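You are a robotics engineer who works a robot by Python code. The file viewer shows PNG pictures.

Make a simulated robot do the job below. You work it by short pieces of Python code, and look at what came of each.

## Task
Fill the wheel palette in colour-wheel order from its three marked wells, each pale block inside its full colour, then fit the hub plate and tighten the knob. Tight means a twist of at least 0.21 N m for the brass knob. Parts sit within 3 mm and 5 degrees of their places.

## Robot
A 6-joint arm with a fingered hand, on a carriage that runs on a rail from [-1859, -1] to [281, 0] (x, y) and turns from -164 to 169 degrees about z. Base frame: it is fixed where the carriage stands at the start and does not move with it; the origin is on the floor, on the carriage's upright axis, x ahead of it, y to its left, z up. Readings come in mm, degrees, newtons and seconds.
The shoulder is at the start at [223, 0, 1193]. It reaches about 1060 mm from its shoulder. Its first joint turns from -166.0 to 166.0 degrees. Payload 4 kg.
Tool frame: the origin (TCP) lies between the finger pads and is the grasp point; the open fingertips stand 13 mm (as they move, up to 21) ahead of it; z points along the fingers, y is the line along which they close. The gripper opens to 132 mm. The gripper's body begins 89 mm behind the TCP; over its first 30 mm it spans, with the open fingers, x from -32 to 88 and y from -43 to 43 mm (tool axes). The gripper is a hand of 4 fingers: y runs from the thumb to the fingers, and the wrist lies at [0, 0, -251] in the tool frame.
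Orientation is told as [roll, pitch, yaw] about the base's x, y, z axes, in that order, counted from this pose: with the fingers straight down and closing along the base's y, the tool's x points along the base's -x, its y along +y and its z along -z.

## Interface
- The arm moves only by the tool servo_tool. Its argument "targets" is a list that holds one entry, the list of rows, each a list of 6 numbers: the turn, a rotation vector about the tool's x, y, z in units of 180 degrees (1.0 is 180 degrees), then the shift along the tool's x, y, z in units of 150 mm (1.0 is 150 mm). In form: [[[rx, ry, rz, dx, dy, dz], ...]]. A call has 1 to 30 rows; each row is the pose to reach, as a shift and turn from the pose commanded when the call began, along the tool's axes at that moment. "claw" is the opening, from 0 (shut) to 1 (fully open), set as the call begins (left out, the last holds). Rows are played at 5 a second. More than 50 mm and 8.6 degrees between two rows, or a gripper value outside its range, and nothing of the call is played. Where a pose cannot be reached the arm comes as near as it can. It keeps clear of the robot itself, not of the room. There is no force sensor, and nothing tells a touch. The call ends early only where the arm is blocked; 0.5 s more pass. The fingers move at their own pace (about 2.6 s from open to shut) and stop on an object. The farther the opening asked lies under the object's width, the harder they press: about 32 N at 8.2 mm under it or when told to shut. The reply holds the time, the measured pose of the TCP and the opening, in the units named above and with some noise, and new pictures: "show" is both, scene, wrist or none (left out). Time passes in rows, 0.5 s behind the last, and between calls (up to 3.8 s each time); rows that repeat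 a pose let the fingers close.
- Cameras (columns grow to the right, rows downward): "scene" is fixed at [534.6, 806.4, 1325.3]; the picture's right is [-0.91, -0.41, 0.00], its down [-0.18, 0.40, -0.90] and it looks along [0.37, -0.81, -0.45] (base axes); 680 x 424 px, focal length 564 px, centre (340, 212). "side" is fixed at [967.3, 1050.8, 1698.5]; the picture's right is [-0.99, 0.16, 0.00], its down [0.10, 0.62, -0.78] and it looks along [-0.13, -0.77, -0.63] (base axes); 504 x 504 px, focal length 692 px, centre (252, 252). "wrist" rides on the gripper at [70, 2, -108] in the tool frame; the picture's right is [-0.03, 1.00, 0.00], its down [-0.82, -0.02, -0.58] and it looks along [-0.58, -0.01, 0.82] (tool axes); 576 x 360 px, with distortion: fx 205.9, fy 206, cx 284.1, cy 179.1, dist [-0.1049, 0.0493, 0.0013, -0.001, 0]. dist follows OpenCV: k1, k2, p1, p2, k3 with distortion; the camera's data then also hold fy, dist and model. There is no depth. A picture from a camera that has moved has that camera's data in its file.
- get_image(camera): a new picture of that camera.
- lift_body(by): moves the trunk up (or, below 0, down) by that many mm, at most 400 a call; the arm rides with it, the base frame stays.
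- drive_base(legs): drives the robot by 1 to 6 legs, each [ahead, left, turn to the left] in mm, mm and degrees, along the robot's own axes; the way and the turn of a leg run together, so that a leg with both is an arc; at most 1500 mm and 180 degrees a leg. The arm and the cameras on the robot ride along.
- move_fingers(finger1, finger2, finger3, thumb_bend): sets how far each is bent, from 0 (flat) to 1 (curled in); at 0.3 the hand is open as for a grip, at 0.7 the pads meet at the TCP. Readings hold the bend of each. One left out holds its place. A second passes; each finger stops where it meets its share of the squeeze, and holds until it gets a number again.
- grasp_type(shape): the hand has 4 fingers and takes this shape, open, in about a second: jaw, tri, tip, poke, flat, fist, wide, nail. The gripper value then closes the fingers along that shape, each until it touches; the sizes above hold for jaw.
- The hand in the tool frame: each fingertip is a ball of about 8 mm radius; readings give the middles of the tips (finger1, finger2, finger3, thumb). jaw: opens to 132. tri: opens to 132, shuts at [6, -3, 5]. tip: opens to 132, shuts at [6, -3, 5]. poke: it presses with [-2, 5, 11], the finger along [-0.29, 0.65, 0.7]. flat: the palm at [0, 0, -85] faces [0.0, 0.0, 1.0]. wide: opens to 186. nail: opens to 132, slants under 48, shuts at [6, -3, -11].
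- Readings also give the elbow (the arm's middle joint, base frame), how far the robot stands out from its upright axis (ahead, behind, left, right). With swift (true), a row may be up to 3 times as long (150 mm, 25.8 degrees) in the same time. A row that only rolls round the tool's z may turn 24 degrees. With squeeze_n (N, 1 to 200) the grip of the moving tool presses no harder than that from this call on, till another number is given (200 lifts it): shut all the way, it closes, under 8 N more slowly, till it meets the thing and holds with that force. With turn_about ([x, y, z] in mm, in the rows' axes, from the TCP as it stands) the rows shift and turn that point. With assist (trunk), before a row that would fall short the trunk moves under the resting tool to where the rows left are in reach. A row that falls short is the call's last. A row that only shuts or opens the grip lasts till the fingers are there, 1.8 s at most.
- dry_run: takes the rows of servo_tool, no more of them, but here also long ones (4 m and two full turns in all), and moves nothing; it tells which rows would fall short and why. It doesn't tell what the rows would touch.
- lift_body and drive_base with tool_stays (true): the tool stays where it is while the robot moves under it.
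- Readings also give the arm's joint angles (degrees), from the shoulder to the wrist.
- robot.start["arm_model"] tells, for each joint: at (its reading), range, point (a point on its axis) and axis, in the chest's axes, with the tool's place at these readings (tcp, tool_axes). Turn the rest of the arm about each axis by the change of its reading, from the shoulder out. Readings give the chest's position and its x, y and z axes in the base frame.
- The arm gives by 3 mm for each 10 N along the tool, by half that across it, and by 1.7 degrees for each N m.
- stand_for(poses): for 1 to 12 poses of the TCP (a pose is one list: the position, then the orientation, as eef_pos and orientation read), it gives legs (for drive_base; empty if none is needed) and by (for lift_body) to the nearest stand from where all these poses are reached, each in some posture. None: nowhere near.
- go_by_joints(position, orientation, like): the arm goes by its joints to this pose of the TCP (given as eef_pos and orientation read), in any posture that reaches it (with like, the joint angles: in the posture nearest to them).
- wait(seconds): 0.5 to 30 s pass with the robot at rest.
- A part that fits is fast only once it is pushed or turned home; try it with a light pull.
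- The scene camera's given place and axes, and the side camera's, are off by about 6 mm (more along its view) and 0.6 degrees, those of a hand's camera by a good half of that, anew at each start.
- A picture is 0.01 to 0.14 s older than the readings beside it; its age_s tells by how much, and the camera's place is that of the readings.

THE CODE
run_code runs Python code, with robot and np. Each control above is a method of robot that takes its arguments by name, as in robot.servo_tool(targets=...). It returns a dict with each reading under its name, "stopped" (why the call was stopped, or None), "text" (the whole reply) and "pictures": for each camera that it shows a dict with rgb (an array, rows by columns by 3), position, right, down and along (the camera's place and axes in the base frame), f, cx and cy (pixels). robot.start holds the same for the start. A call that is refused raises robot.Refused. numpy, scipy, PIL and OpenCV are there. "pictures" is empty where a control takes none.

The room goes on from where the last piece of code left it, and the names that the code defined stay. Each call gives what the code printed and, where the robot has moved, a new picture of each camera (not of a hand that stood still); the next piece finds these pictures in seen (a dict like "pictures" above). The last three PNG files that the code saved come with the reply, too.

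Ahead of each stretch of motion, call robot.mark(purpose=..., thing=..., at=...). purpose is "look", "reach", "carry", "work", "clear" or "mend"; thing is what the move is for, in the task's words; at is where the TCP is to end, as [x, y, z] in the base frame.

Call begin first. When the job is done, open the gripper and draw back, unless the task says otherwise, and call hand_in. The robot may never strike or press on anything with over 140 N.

Request:
begin()

```text
The code runs in /workdir/runs/start0.
clock: 0.0
eef_pos: [665.1, -309.9, 1068.6]
orientation: [0.0, 0.0, 0.0]
width: 132.0
shape: jaw
bend: [0.3, 0.3, 0.3, 0.3]
fingertips: [[17.7, 73.9, 5.0], [-17.8, 74.2, 4.5], [-18.0, -74.2, 4.8], [17.7, -74.2, 5.2]]
joint angles: [35.0, 28.6, 0.0, 104.4, 0.0, 47.1, -125.0]
elbow: [418.9, -136.5, 1543.9]
trunk travel left (down, up): [-508.0, 120.0]
robot x, y, heading: [-0.0, 0.1, -0.1]
stands out: [729.0, 2089.0, 248.0, 393.0]
chest position: [223.3, -0.4, 1193.2]
chest axes: [[1.0, 0.0, 0.0], [0.0, 1.0, 0.0], [0.0, 0.0, 1.0]]
at 0 s; pictures: scene, wrist, side
```

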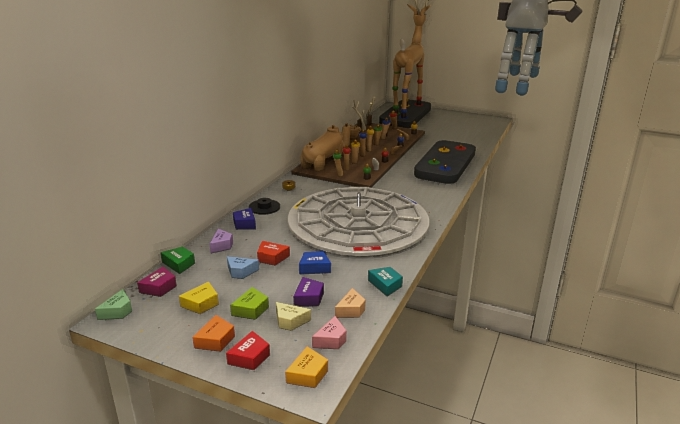

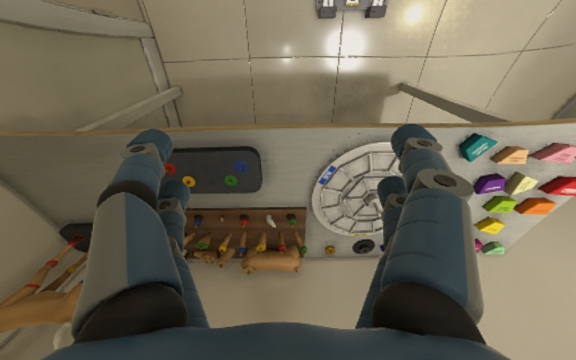

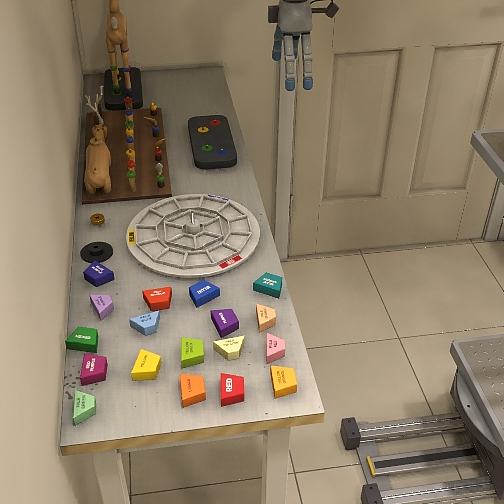

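```python
import cv2, os, json
from PIL import Image
print(os.getcwd())
print(robot.start.keys())
print(robot.start['arm_model'])
for k,p in robot.start['pictures'].items():
    print(k,{a:b for a,b in p.items() if a!='rgb'})
def up(img,box,s,name):
    x0,y0,x1,y1=box
    c=cv2.resize(img[y0:y1,x0:x1],None,fx=s,fy=s,interpolation=cv2.INTER_CUBIC)
    Image.fromarray(c).save(name)
P0=robot.start['pictures']
up(P0['scene']['rgb'],(70,160,450,410),4,'a.png')
up(P0['side']['rgb'],(50,180,330,440),5,'b.png')
up(P0['wrist']['rgb'],(290,110,576,280),5,'c.png')
print([m for m in dir(robot) if not m.startswith('_')])
```

```text
/workdir/runs/start0
dict_keys(['stopped', 'text', 'clock', 'eef_pos', 'orientation', 'width', 'shape', 'bend', 'fingertips', 'joint angles', 'elbow', 'trunk travel left (down, up)', 'robot x, y, heading', 'stands out', 'chest position', 'chest axes', 'pictures', 'arm_model'])
{'at': [35.04, 28.58, 0.0, 104.36, -0.01, 47.07, -125.04], 'range': [[-164.0, 164.0], [-84.0, 118.0], [0.0, 0.0], [2.0, 147.0], [-164.0, 164.0], [-115.0, 115.0], [-172.0, 172.0]], 'point': [[0.0, 0.0, -162.5], [0.0, 0.0, 0.0], [49.8, -34.9, 111.7], [194.9, -136.6, 353.2], [289.3, -202.9, 300.6], [442.6, -310.3, 126.4], [442.6, -310.3, 56.4]], 'axis': [[0.0, 0.0, -1.0], [0.5741, 0.8188, 0.0], [0.0, 0.0, 0.0], [0.5741, 0.8188, 0.0], [0.5995, -0.4203, -0.6812], [0.574, 0.8188, -0.0001], [0.0, -0.0001, -1.0]], 'slides': [False, False, False, False, False, False, False], 'tcp': [442.6, -310.3, -125.0], 'tool_axes': [[-1.0, -0.0001, 0.0], [-0.0001, 1.0, -0.0001], [0.0, -0.0001, -1.0]]}
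scene {'position': array([ 534.6,  806.4, 1325.3]), 'right': array([-0.9098, -0.415 ,  0.    ]), 'down': array([-0.1847,  0.4048, -0.8956]), 'along': array([ 0.3717, -0.8148, -0.445 ]), 'f': 564.1, 'cx': 340.0, 'cy': 212.0, 'age_s': 0.043}
wrist {'position': array([ 595.3, -309.2, 1177. ]), 'right': array([ 2.590e-02,  9.997e-01, -6.000e-04]), 'down': array([ 0.8164, -0.0209,  0.5772]), 'along': array([ 0.5769, -0.0154, -0.8167]), 'f': 205.9, 'cx': 284.1, 'cy': 179.1, 'fy': 206.0, 'dist': array([-0.1049,  0.0493,  0.0013, -0.001 ,  0.    ]), 'model': 'radial', 'age_s': 0.03}
side {'position': array([ 967.3, 1050.8, 1698.5]), 'right': array([-0.9867,  0.1625,  0.    ]), 'down': array([ 0.102 ,  0.6194, -0.7784]), 'along': array([-0.1265, -0.7681, -0.6277]), 'f': 692.4, 'cx': 252.0, 'cy': 252.0, 'age_s': 0.027}
['Refused', 'start']
at 0 s; pictures: a.png, b.png, c.png
```

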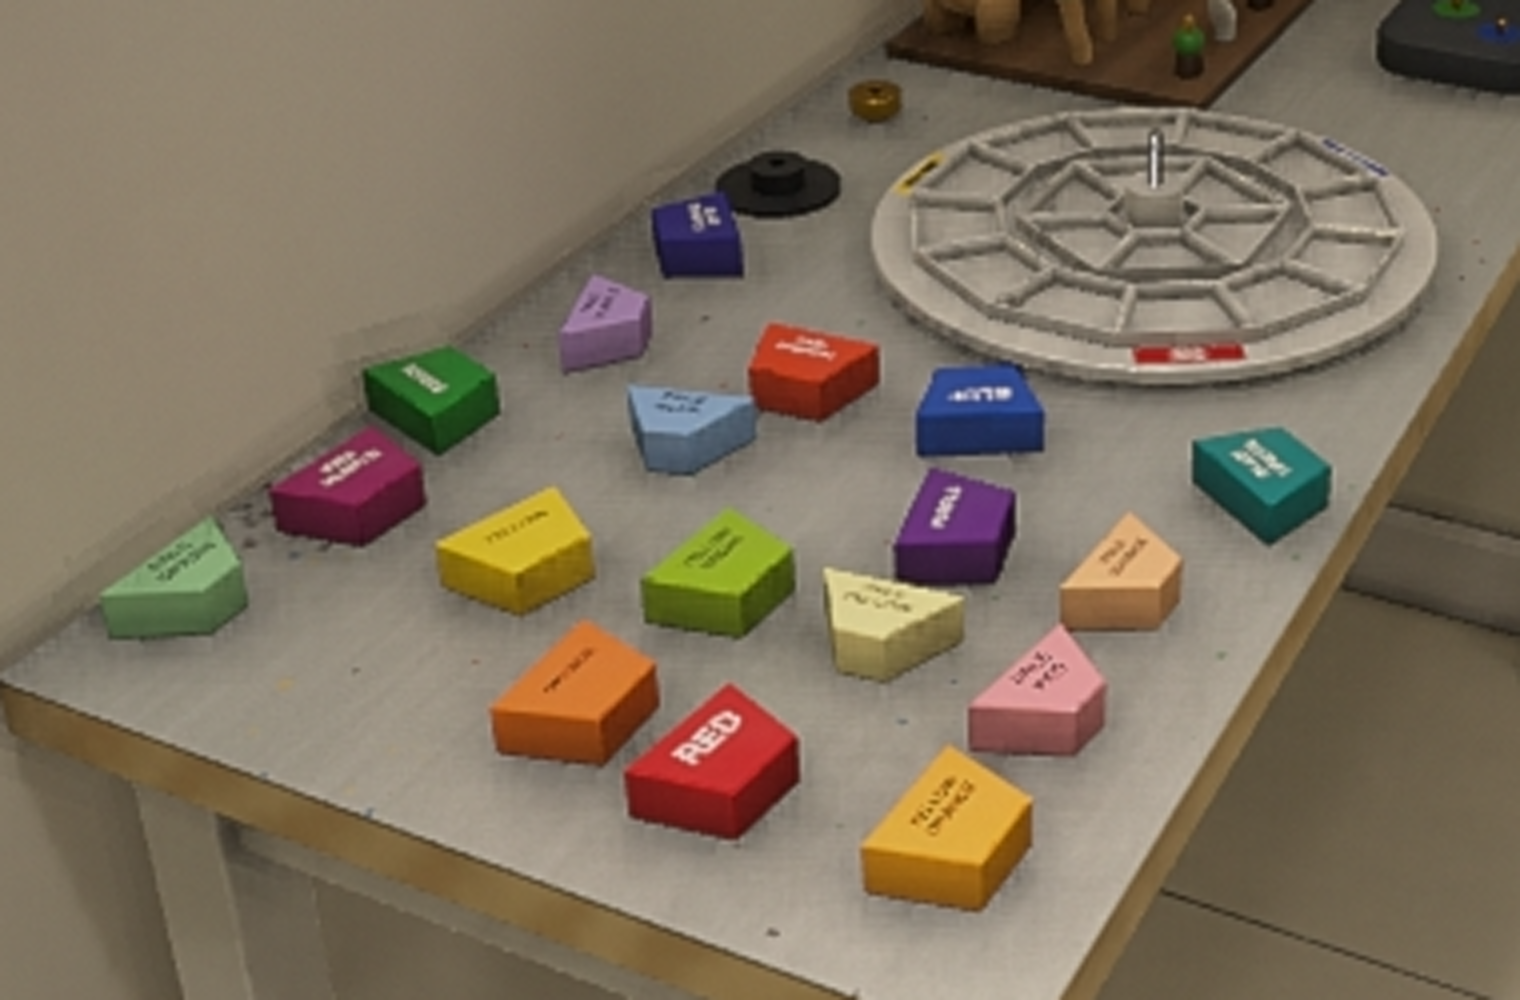

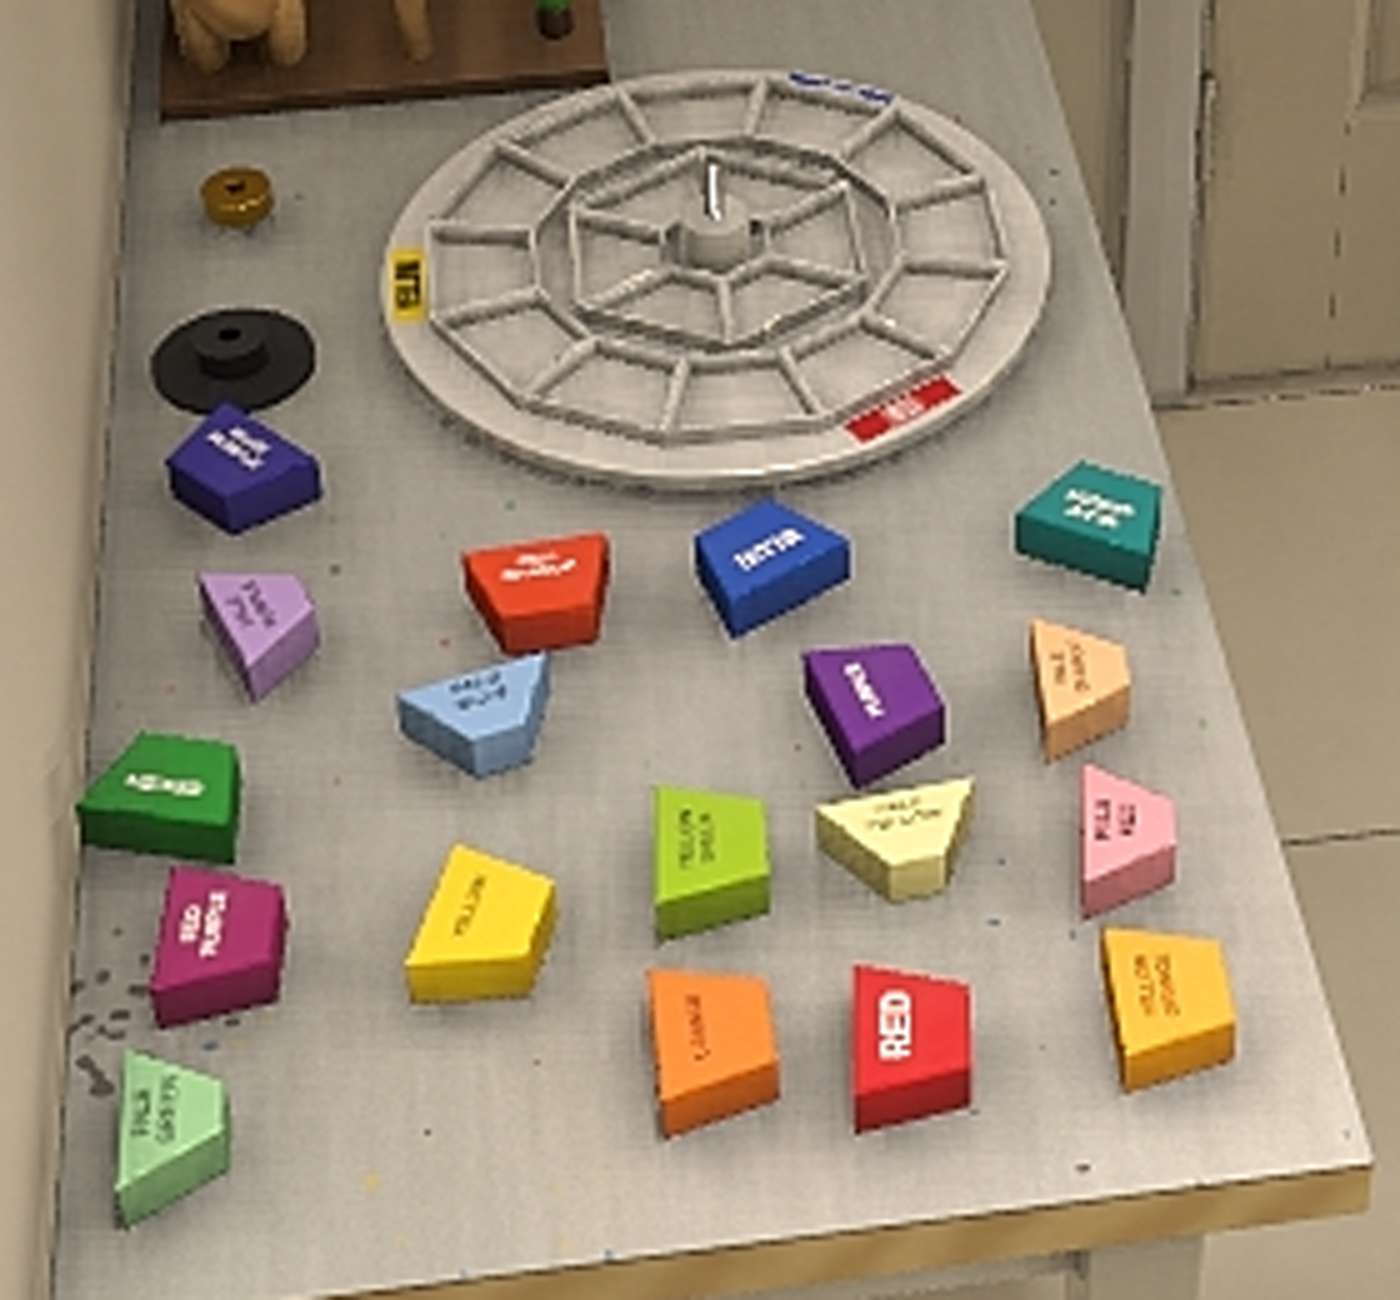

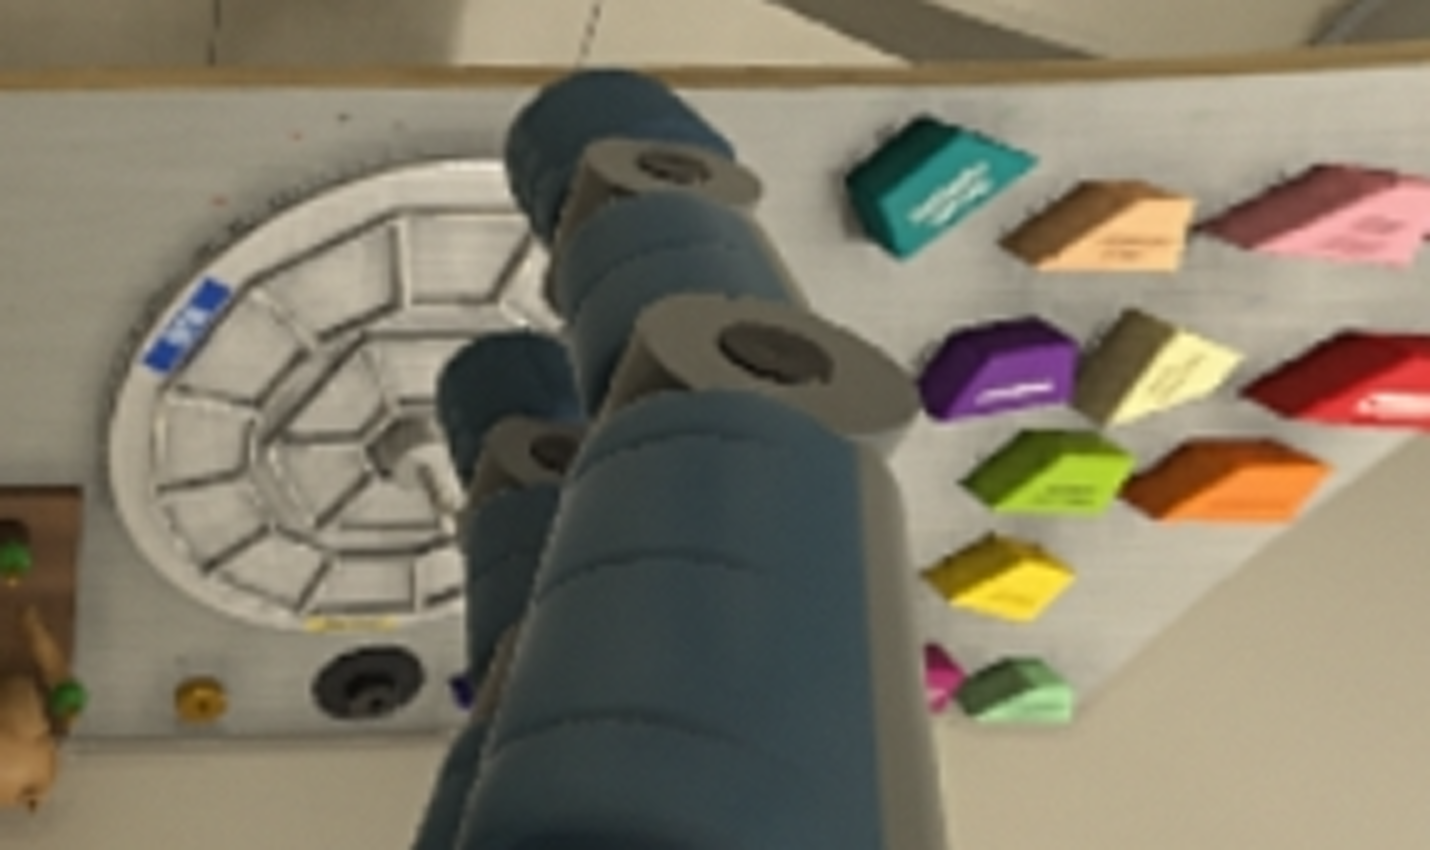

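```python
import time
def avg(cam,n=8):
    ims=[];ps=[]
    for i in range(n):
        r=robot.get_image(camera=cam)
        p=r['pictures'][cam]; ims.append(p['rgb'].astype(np.float32)); ps.append(p)
    q=dict(p); q['img']=np.mean(ims,0); q['rgb']=np.clip(q['img']+.5,0,255).astype(np.uint8)
    for k in ['position','right','down','along']:
        q[k]=np.mean([a[k] for a in ps],0)
    q['r']={k:v for k,v in r.items() if k!='pictures'}
    q['std']=np.std(ims,0).mean()
    return q
t=time.time()
A0={c:avg(c,10) for c in ['scene','side','wrist']}
print(time.time()-t,[A0[c]['std'] for c in A0])
print(A0['wrist']['r'])
up(A0['scene']['rgb'],(230,165,440,285),7,'a.png')
up(A0['side']['rgb'],(70,180,280,300),7,'b.png')
up(A0['wrist']['rgb'],(0,0,576,360),2.5,'c.png')
```

```text
11.04140830039978 [np.float32(0.70594394), np.float32(0.7061202), np.float32(6.1440134)]
{'stopped': None, 'text': 'taken', 'taken': ''}
at 0 s; pictures: a.png, b.png, c.png
```

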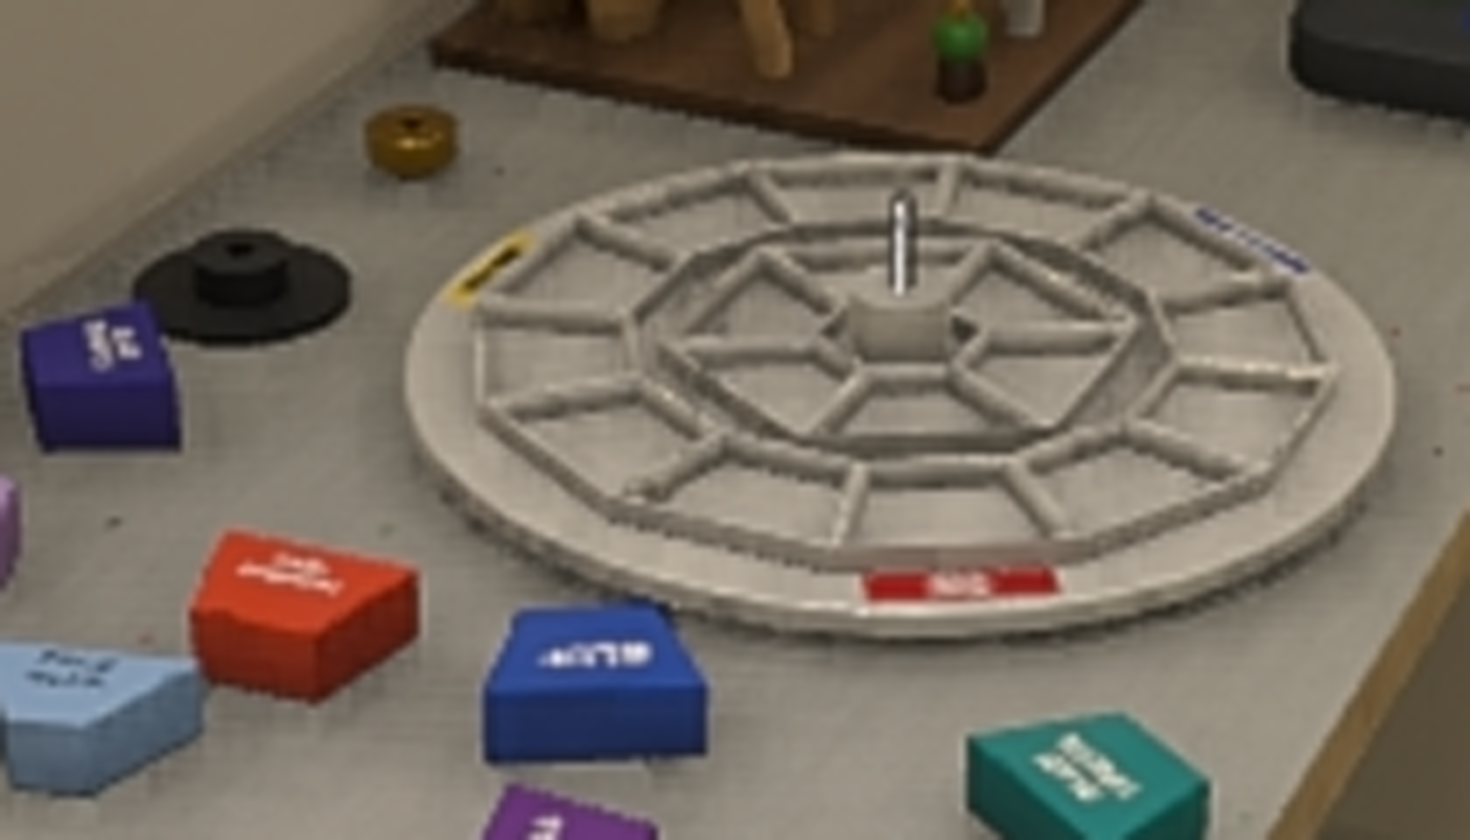

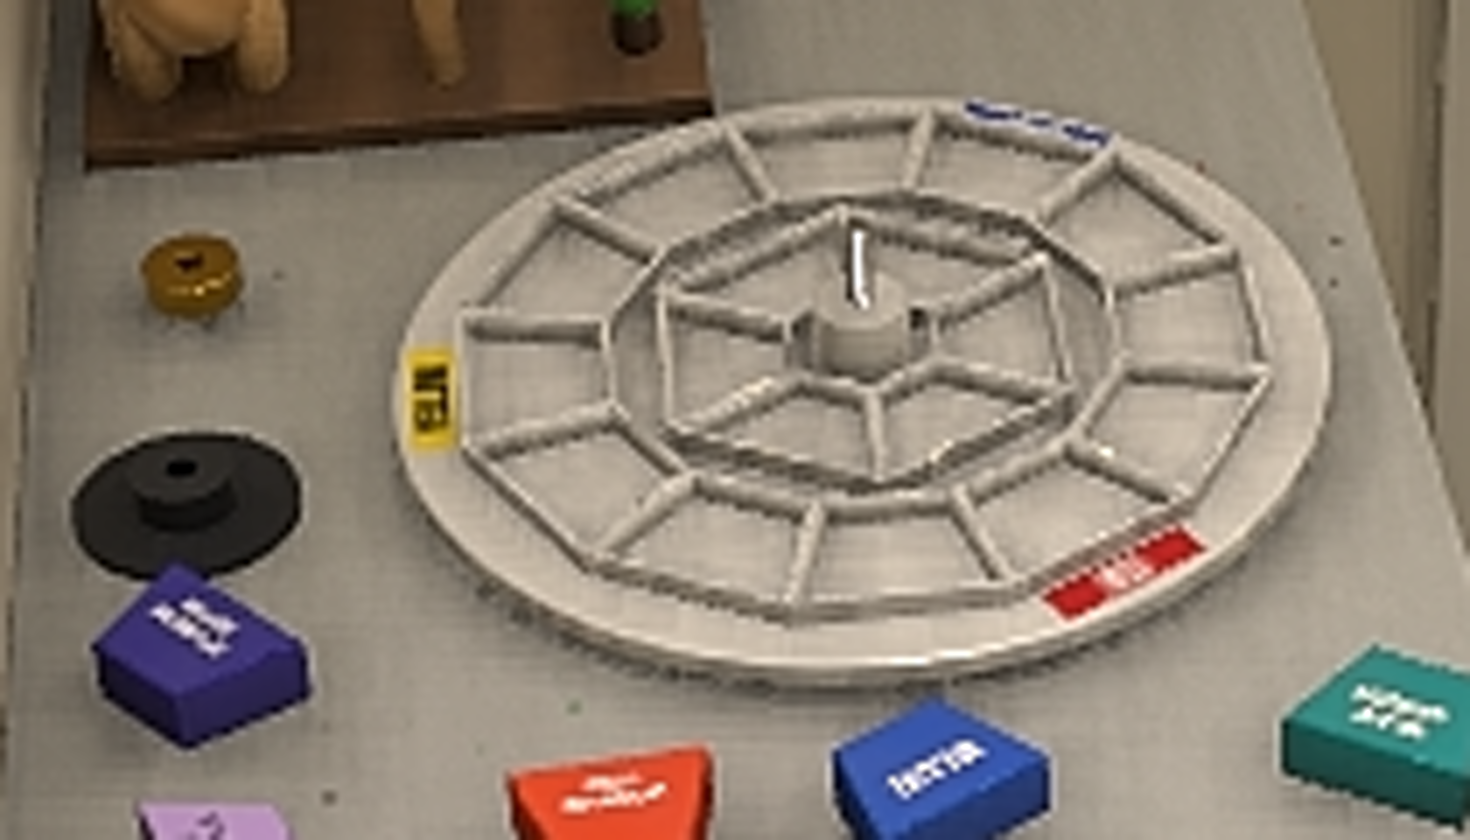

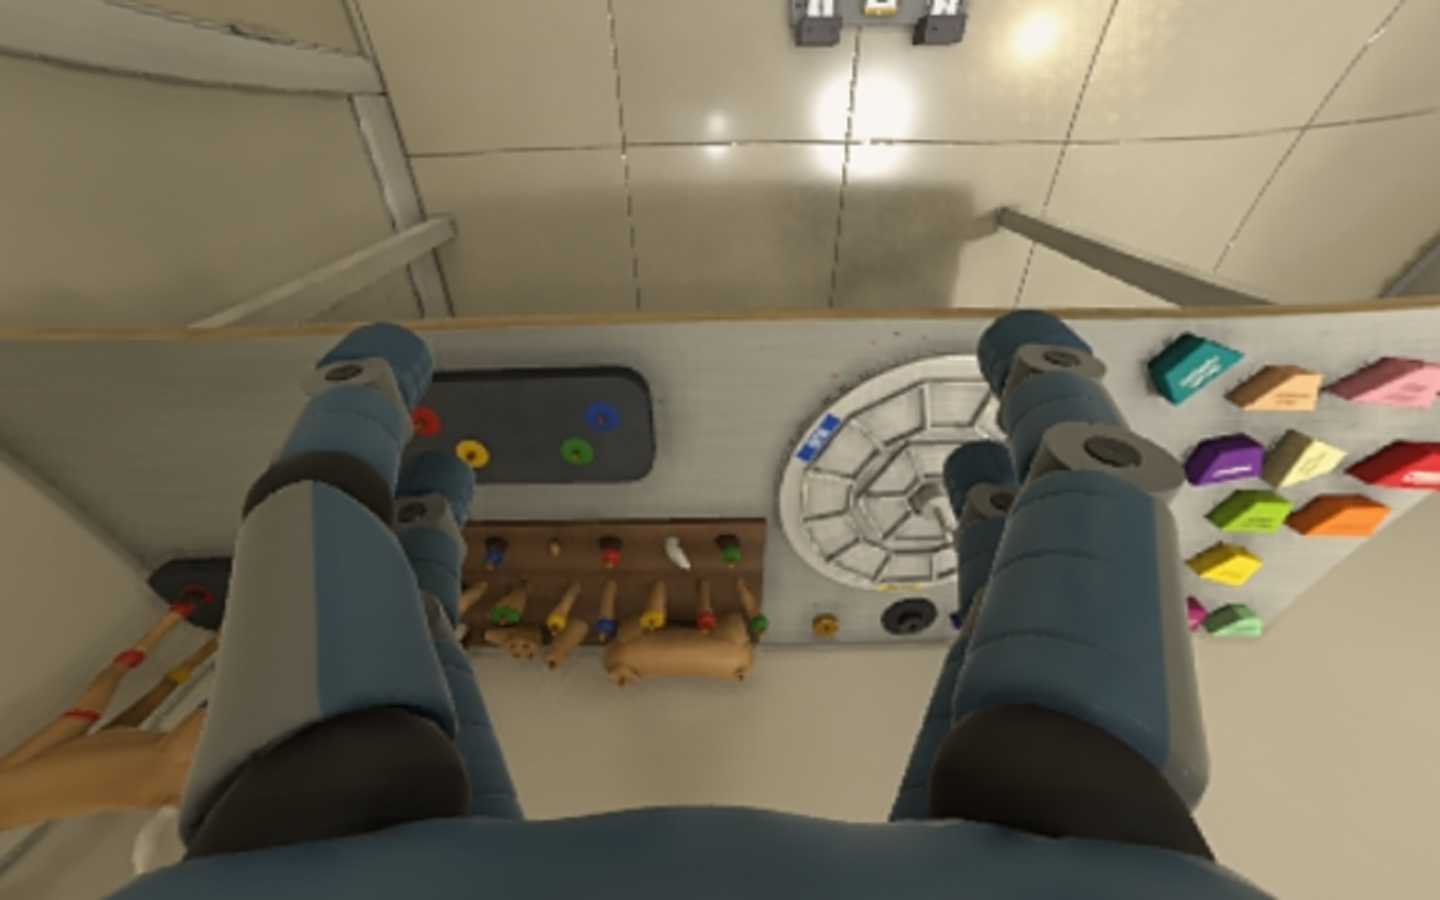

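```python
from scipy.spatial.transform import Rotation as Rot
from scipy.optimize import least_squares
from scipy.ndimage import map_coordinates, gaussian_filter
np.set_printoptions(precision=2,suppress=True,linewidth=160)
class Cam:
    def __init__(s,pos,R,f,cx,cy,fy=None,dist=None):
        s.pos=np.array(pos,float); s.R=R; s.f=f; s.cx=cx; s.cy=cy; s.fy=fy or f; s.dist=dist
    def proj(s,X):
        Y=(np.asarray(X,float)-s.pos)@s.R
        x=Y[...,0]/Y[...,2]; y=Y[...,1]/Y[...,2]
        if s.dist is not None:
            k1,k2,p1,p2,k3=s.dist; r2=x*x+y*y; g=1+k1*r2+k2*r2*r2+k3*r2**3
            x,y=x*g+2*p1*x*y+p2*(r2+2*x*x), y*g+p1*(r2+2*y*y)+2*p2*x*y
        return np.stack([s.f*x+s.cx,s.fy*y+s.cy],-1)
    def ray(s,uv):
        uv=np.asarray(uv,float); xd=(uv[...,0]-s.cx)/s.f; yd=(uv[...,1]-s.cy)/s.fy; x,y=xd.copy(),yd.copy()
        if s.dist is not None:
            k1,k2,p1,p2,k3=s.dist
            for i in range(30):
                r2=x*x+y*y; g=1+k1*r2+k2*r2*r2
                x,y=(xd-2*p1*x*y-p2*(r2+2*x*x))/g,(yd-p1*(r2+2*y*y)-2*p2*x*y)/g
        d=np.stack([x,y,np.ones_like(x)],-1)@s.R.T
        return d/np.linalg.norm(d,axis=-1,keepdims=True)
    def plane(s,uv,z):
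        d=s.ray(uv); return s.pos+d*((z-s.pos[2])/d[...,2])[...,None]
    def corr(s,c):
        return Cam(s.pos+s.R@c[:3],s.R@Rot.from_rotvec(np.radians(c[3:6])).as_matrix(),s.f,s.cx,s.cy,s.fy,s.dist)
def mkcam(p):
    R=np.stack([p['right'],p['down'],p['along']],1); U,S,V=np.linalg.svd(R); R=U@V
    if 'dist' in p: return Cam(p['position'],R,p['f'],p['cx'],p['cy'],p['fy'],p['dist'])
    return Cam(p['position'],R,p['f'],p['cx']-.5,p['cy']-.5)
C0={k:mkcam(A0[k]) for k in A0}
def tri(cs,uvs):
    A=np.zeros((3,3));b=np.zeros(3)
    for c,u in zip(cs,uvs):
        d=c.ray(u); M=np.eye(3)-np.outer(d,d); A+=M; b+=M@c.pos
    X=np.linalg.solve(A,b); return X,[np.linalg.norm(c.proj(X)-u) for c,u in zip(cs,uvs)]
sd={'BP':[(224,402),(321,463),(232,492),(166,461)],'pP':[(198,572),(300,572),(320,590),(250,664)],'RO':[(462,550),(607,532),(603,597),(503,612)],'B':[(695,545),(770,497),(852,544),(735,597)],'BG':[(1083,460),(1163,482),(1150,553),(1014,516)],'P':[(803,650),(908,642),(946,700),(855,745)],'pO':[(1033,618),(1127,652),(1132,683),(1048,722)],'pB':[(396,697),(548,652),(521,723),(475,739)],'G':[(142,731),(236,741),(232,822),(76,805)],'YG':[(655,785),(765,797),(770,873),(657,901)],'pY':[(815,806),(975,776),(945,853),(893,864)],'pR':[(1085,765),(1172,800),(1176,843),(1087,878)],'RP':[(173,866),(283,881),(277,960),(150,990)],'Y':[(457,843),(556,880),(529,960),(405,965)],'O':[(647,969),(762,973),(780,1057),(662,1100)],'R':[(855,964),(971,979),(972,1062),(854,1094)],'YO':[(1104,926),(1220,937),(1237,1017),(1127,1053)],'pG':[(125,1048),(225,1083),(228,1124),(114,1190)]}
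sc={'BP':[(652,206),(728,192),(740,236),(660,238)],'pP':[(594,275),(648,293),(645,313),(560,338)],'RO':[(769,323),(879,343),(820,381),(749,368)],'B':[(936,366),(1016,365),(1044,412),(917,414)],'BG':[(1192,439),(1283,427),(1332,466),(1271,503)],'P':[(931,468),(1017,489),(998,544),(894,541)],'pO':[(1131,512),(1181,560),(1163,588),(1060,588)],'pB':[(627,384),(757,397),(686,434),(644,431)],'G':[(364,368),(450,346),(497,375),(433,415)],'YG':[(731,508),(795,553),(738,594),(641,580)],'pY':[(823,567),(964,598),(880,642),(833,629)],'pR':[(1061,623),(1106,680),(1078,711),(968,707)],'RP':[(372,426),(422,464),(358,504),(271,494)],'Y':[(553,486),(593,539),(517,573),(436,546)],'O':[(584,619),(657,667),(600,722),(490,710)],'R':[(729,683),(799,734),(734,795),(625,772)],'YO':[(948,744),(1032,799),(980,866),(861,849)],'pG':[(211,518),(243,571),(207,600),(101,597)]}
sd={k:np.array(v)/5+[50,180]-.5 for k,v in sd.items()}; sc={k:np.array(v)/4+[70,160]-.5 for k,v in sc.items()}
for k in sd:
    best=min(range(4),key=lambda r:sum(np.abs(C0['side'].plane(sd[k],790)-C0['scene'].plane(np.roll(sc[k],r,0),790)).std(0)))
    sc[k]=np.roll(sc[k],best,0)
    T=[tri([C0['side'],C0['scene']],[a,b]) for a,b in zip(sd[k],sc[k])]
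    X=np.array([t[0] for t in T])
    print(k,X.mean(0),np.linalg.norm(X-np.roll(X,-1,0),axis=1),np.array([t[1][0] for t in T]))
```

```text
BP [1094.4    17.11  847.54] [61.89 36.12 37.97 40.5 ] [0.19 0.62 0.3  0.6 ]
pP [1082.83  100.3   846.03] [39.37 13.09 38.38 54.48] [0.07 0.09 0.66 0.14]
RO [983.34 102.94 846.61] [53.56 40.77 36.33 39.31] [0.23 0.23 0.43 0.37]
B [902.68 100.58 847.11] [34.76 40.79 50.84 36.3 ] [1.15 0.16 0.18 0.04]
BG [775.87  99.45 847.76] [32.64 39.35 55.11 38.55] [0.47 0.75 0.07 0.26]
P [870.71 178.29 845.19] [37.67 33.45 38.58 53.16] [0.1  0.35 0.43 0.05]
pO [797.53 183.01 845.99] [38.33 14.11 36.62 54.08] [0.1  0.38 0.01 0.25]
pB [1007.35  162.93  844.22] [55.8  36.13 17.08 36.73] [0.72 0.58 0.3  0.32]
G [1114.98  180.91  844.34] [33.49 40.5  56.19 37.04] [0.28 0.12 0.43 0.82]
YG [935.32 239.85 843.18] [38.42 36.83 38.4  53.95] [0.43 0.25 0.58 0.47]
pY [869.87 246.   844.91] [55.65 36.62 17.88 38.49] [0.36 0.19 0.03 0.37]
pR [795.45 256.74 845.41] [33.24 18.36 35.89 53.2 ] [0.56 0.39 0.66 0.01]
RP [1097.7   250.77  842.86] [38.49 35.23 41.49 51.13] [0.62 0.36 0.78 0.51]
Y [1011.35  259.13  842.72] [37.01 34.39 40.38 50.67] [0.4  0.39 1.33 0.74]
O [942.67 318.32 841.69] [37.27 36.52 39.19 53.14] [0.78 0.11 0.57 0.88]
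R [879.84 330.02 843.51] [38.45 32.4  38.43 51.37] [0.67 0.49 0.54 0.92]
YO [795.54 328.16 844.86] [38.05 33.21 37.74 52.53] [0.59 0.23 0.36 0.46]
pG [1111.95  323.85  839.42] [35.34 18.48 38.33 53.18] [0.68 0.39 0.24 1.12]
at 0 s; pictures: none, as the robot has not moved
```

```python
names=list(sd)
def isp(k): return k[0]=='p'
# block frame: u from short base to long base (outward), origin mid-way between the parallel faces
def shape2(k,dims):
    d,a,b=dims[3:6] if isp(k) else dims[0:3]   # depth, short, long
    return np.array([[d/2,-b/2],[d/2,b/2],[-d/2,a/2],[-d/2,-a/2]])
def rot2(t):
    t=np.radians(t); return np.array([[np.cos(t),-np.sin(t)],[np.sin(t),np.cos(t)]])
def verts(k,pose,dims,z0,h):
    xy=shape2(k,dims)@rot2(pose[2]).T+pose[:2]
    return np.vstack([np.c_[xy,np.full(4,z0+h)],np.c_[xy,np.full(4,z0)]])
pose0={}
for k in names:
    X=np.array([tri([C0['side'],C0['scene']],[a,b])[0] for a,b in zip(sd[k],sc[k])])
    ar=sum(X[i,0]*X[(i+1)%4,1]-X[i,1]*X[(i+1)%4,0] for i in range(4))
    idx=np.arange(4) if ar>0 else np.arange(4)[::-1]
    X=X[idx]; L=np.linalg.norm(X-np.roll(X,-1,0),axis=1); idx=np.roll(idx,-L.argmax()); X=np.roll(X,-L.argmax(),0)
    sd[k]=sd[k][idx]; sc[k]=sc[k][idx]
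    u=(X[0]+X[1]-X[2]-X[3])[:2]
    pose0[k]=np.r_[X.mean(0)[:2],np.degrees(np.arctan2(u[1],u[0]))]
def unpack(x):
    return dict(cs=x[0:6],cd=x[6:12],z0=x[12],h=x[13],hp=x[14],dims=x[15:21],pose={k:x[21+3*i:24+3*i] for i,k in enumerate(names)})
x0=np.r_[np.zeros(12),825,20,20,37,34,54,32,16,54,np.concatenate([pose0[k] for k in names])]
pri=np.array([4,4,8,.4,.4,.4])
def res(x):
    m=unpack(x); a=C0['scene'].corr(m['cs']); b=C0['side'].corr(m['cd']); r=[m['cs']/pri,m['cd']/pri,[m['h']-20,m['hp']-20]]
    for k in names:
        V=verts(k,m['pose'][k],m['dims'],m['z0'],m['hp'] if isp(k) else m['h'])[:4]
        r+= [(a.proj(V)-sc[k]).ravel()/.5,(b.proj(V)-sd[k]).ravel()/.5]
    return np.concatenate(r)
s=least_squares(res,x0,loss='soft_l1'); x1=s.x; m=unpack(x1); print(m, np.std(s.fun))
def rect(img,cam,cx,cy,z,half,ppm):
    # top view: picture up = +x, left = +y
    n=int(2*half*ppm); g=(np.arange(n)+.5)/ppm-half
    X=np.stack([cx-g[:,None]+0*g[None,:],cy-g[None,:]+0*g[:,None],np.full((n,n),z)],-1)
    uv=cam.proj(X).astype(np.float32)
    return cv2.remap(img,uv[...,0],uv[...,1],cv2.INTER_CUBIC)
CS=C0['scene'].corr(m['cs']); CD=C0['side'].corr(m['cd'])
def z7(a,b): return [np.array(a)/7+[230,165]-.5,np.array(b)/7+[70,180]-.5]
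for nm,a,b in [('stud top',(903,190),(858,228)),('stud base',(901,293),(862,303)),('knob top',(412,124),(190,262)),('hub top',(240,249),(180,468)),('hub disc',(242,290),(187,505)),('red',(961,584),(1124,574)),('yel',(491,270),(430,398)),('v1',(480,410),(590,562)),('v2',(1333,372),(1232,252))]:
    print(nm,tri([CS,CD],z7(a,b)))
```

```text
{'cs': array([ 1.27, -1.49, -3.79, -0.55,  0.33, -0.12]), 'cd': array([-1.13,  1.77,  2.48, -0.03, -0.27, -0.04]), 'z0': np.float64(801.9084798946233), 'h': np.float64(20.208020254599116), 'hp': np.float64(19.79198144374066), 'dims': array([37.98, 34.71, 54.62, 32.68, 18.02, 56.66]), 'pose': {'BP': array([1105.6 ,  -10.02, -139.39]), 'pP': array([1093.01,   77.09,   21.01]), 'RO': array([991.23,  78.92, -85.49]), 'B': array([908.27,  74.75, 119.47]), 'BG': array([777.42,  72.52,  55.93]), 'P': array([875.07, 157.11,  13.16]), 'pO': array([799.87, 160.3 ,  -4.42]), 'pB': array([1015.12,  142.69,  -75.59]), 'G': array([1125.35,  161.96,   71.9 ]), 'YG': array([940.97, 222.7 ,  -4.75]), 'pY': array([874.41, 226.74, -84.48]), 'pR': array([797.86, 236.72,  -9.42]), 'RP': array([1106.98,  234.95,   -5.17]), 'Y': array([1018.57,  243.2 ,  -18.69]), 'O': array([948.17, 304.6 ,   0.71]), 'R': array([884.47, 314.71,  -6.58]), 'YO': array([798.06, 311.38,  -2.57]), 'pG': array([1120.25,  312.04,   -0.21])}} 0.9067041663329756
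stud top (array([ 906.84, -116.09,  863.91]), [np.float64(0.39652148012506244), np.float64(0.37489121216414134)])
stud base (array([ 907.51, -120.29,  831.44]), [np.float64(0.4640547933972419), np.float64(0.4390539796132308)])
knob top (array([1108.97, -198.46,  814.3 ]), [np.float64(0.3507502118337466), np.float64(0.3633016736158503)])
hub top (array([1110.33,  -94.83,  814.9 ]), [np.float64(0.24949363083787138), np.float64(0.2546910579144599)])
hub disc (array([1110.19,  -94.26,  801.49]), [np.float64(0.23019965992205196), np.float64(0.2347218649729888)])
red (array([844.02,  -7.27, 811.55]), [np.float64(0.04601353378030368), np.float64(0.0412973484983214)])
yel (array([1037.7 , -118.01,  813.18]), [np.float64(0.5735977557359233), np.float64(0.5712649373515201)])
v1 (array([994.05, -28.28, 818.51]), [np.float64(0.10031838765616205), np.float64(0.09654501485936501)])
v2 (array([ 790.3 , -152.87,  815.01]), [np.float64(0.30153184868136956), np.float64(0.27333754737825755)])
at 0 s; pictures: none, as the robot has not moved
```

```python
def draw(img,cam,box,s,segs,name=None,pts=None,col=(0,255,255)):
    x0,y0,x1,y1=box
    c=cv2.resize(img[y0:y1,x0:x1],None,fx=s,fy=s,interpolation=cv2.INTER_CUBIC).copy()
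    for a,b in segs:
        L=np.linspace(a,b,6)
        if (((L-cam.pos)@cam.R[:,2])<10).any(): continue
        Y=(L-cam.pos)@cam.R
        if (np.abs(Y[:,:2]/Y[:,2:]).max()>2.2): continue
        uv=((cam.proj(L)+.5-[x0,y0])*s-.5)
        cv2.polylines(c,[(uv*16).astype(np.int32)],False,col,1,cv2.LINE_AA,4)
    if pts is not None:
        for p in pts:
            uv=((cam.proj(p)+.5-[x0,y0])*s-.5); cv2.circle(c,tuple(int(v) for v in uv),3,(255,0,0),-1)
    if name: Image.fromarray(c).save(name)
    return c
def blocksegs(m,keys=None):
    S=[]
    for k in keys or names:
        V=verts(k,m['pose'][k],m['dims'],m['z0'],m['hp'] if isp(k) else m['h'])
        S+=[(V[i],V[(i+1)%4]) for i in range(4)]
    return S
draw(A0['wrist']['rgb'],C0['wrist'],(440,115,576,265),8,blocksegs(m),'a.png')
R0=np.diag([-1.,1,-1])
tips=np.array(robot.start['fingertips'])@R0.T+robot.start['eef_pos']
a=draw(A0['scene']['rgb'],CS,(480,0,600,110),6,[],pts=tips); b=draw(A0['side']['rgb'],CD,(240,0,360,110),6,[],pts=tips)
Image.fromarray(np.hstack([a,b])).save('b.png')
Image.fromarray(np.hstack([rect(A0['side']['rgb'],CD,907,-120,817,160,2.5),rect(A0['scene']['rgb'],CS,907,-120,817,160,2.5)])).save('c.png')
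```

```text
at 0 s; pictures: a.png, b.png, c.png
```

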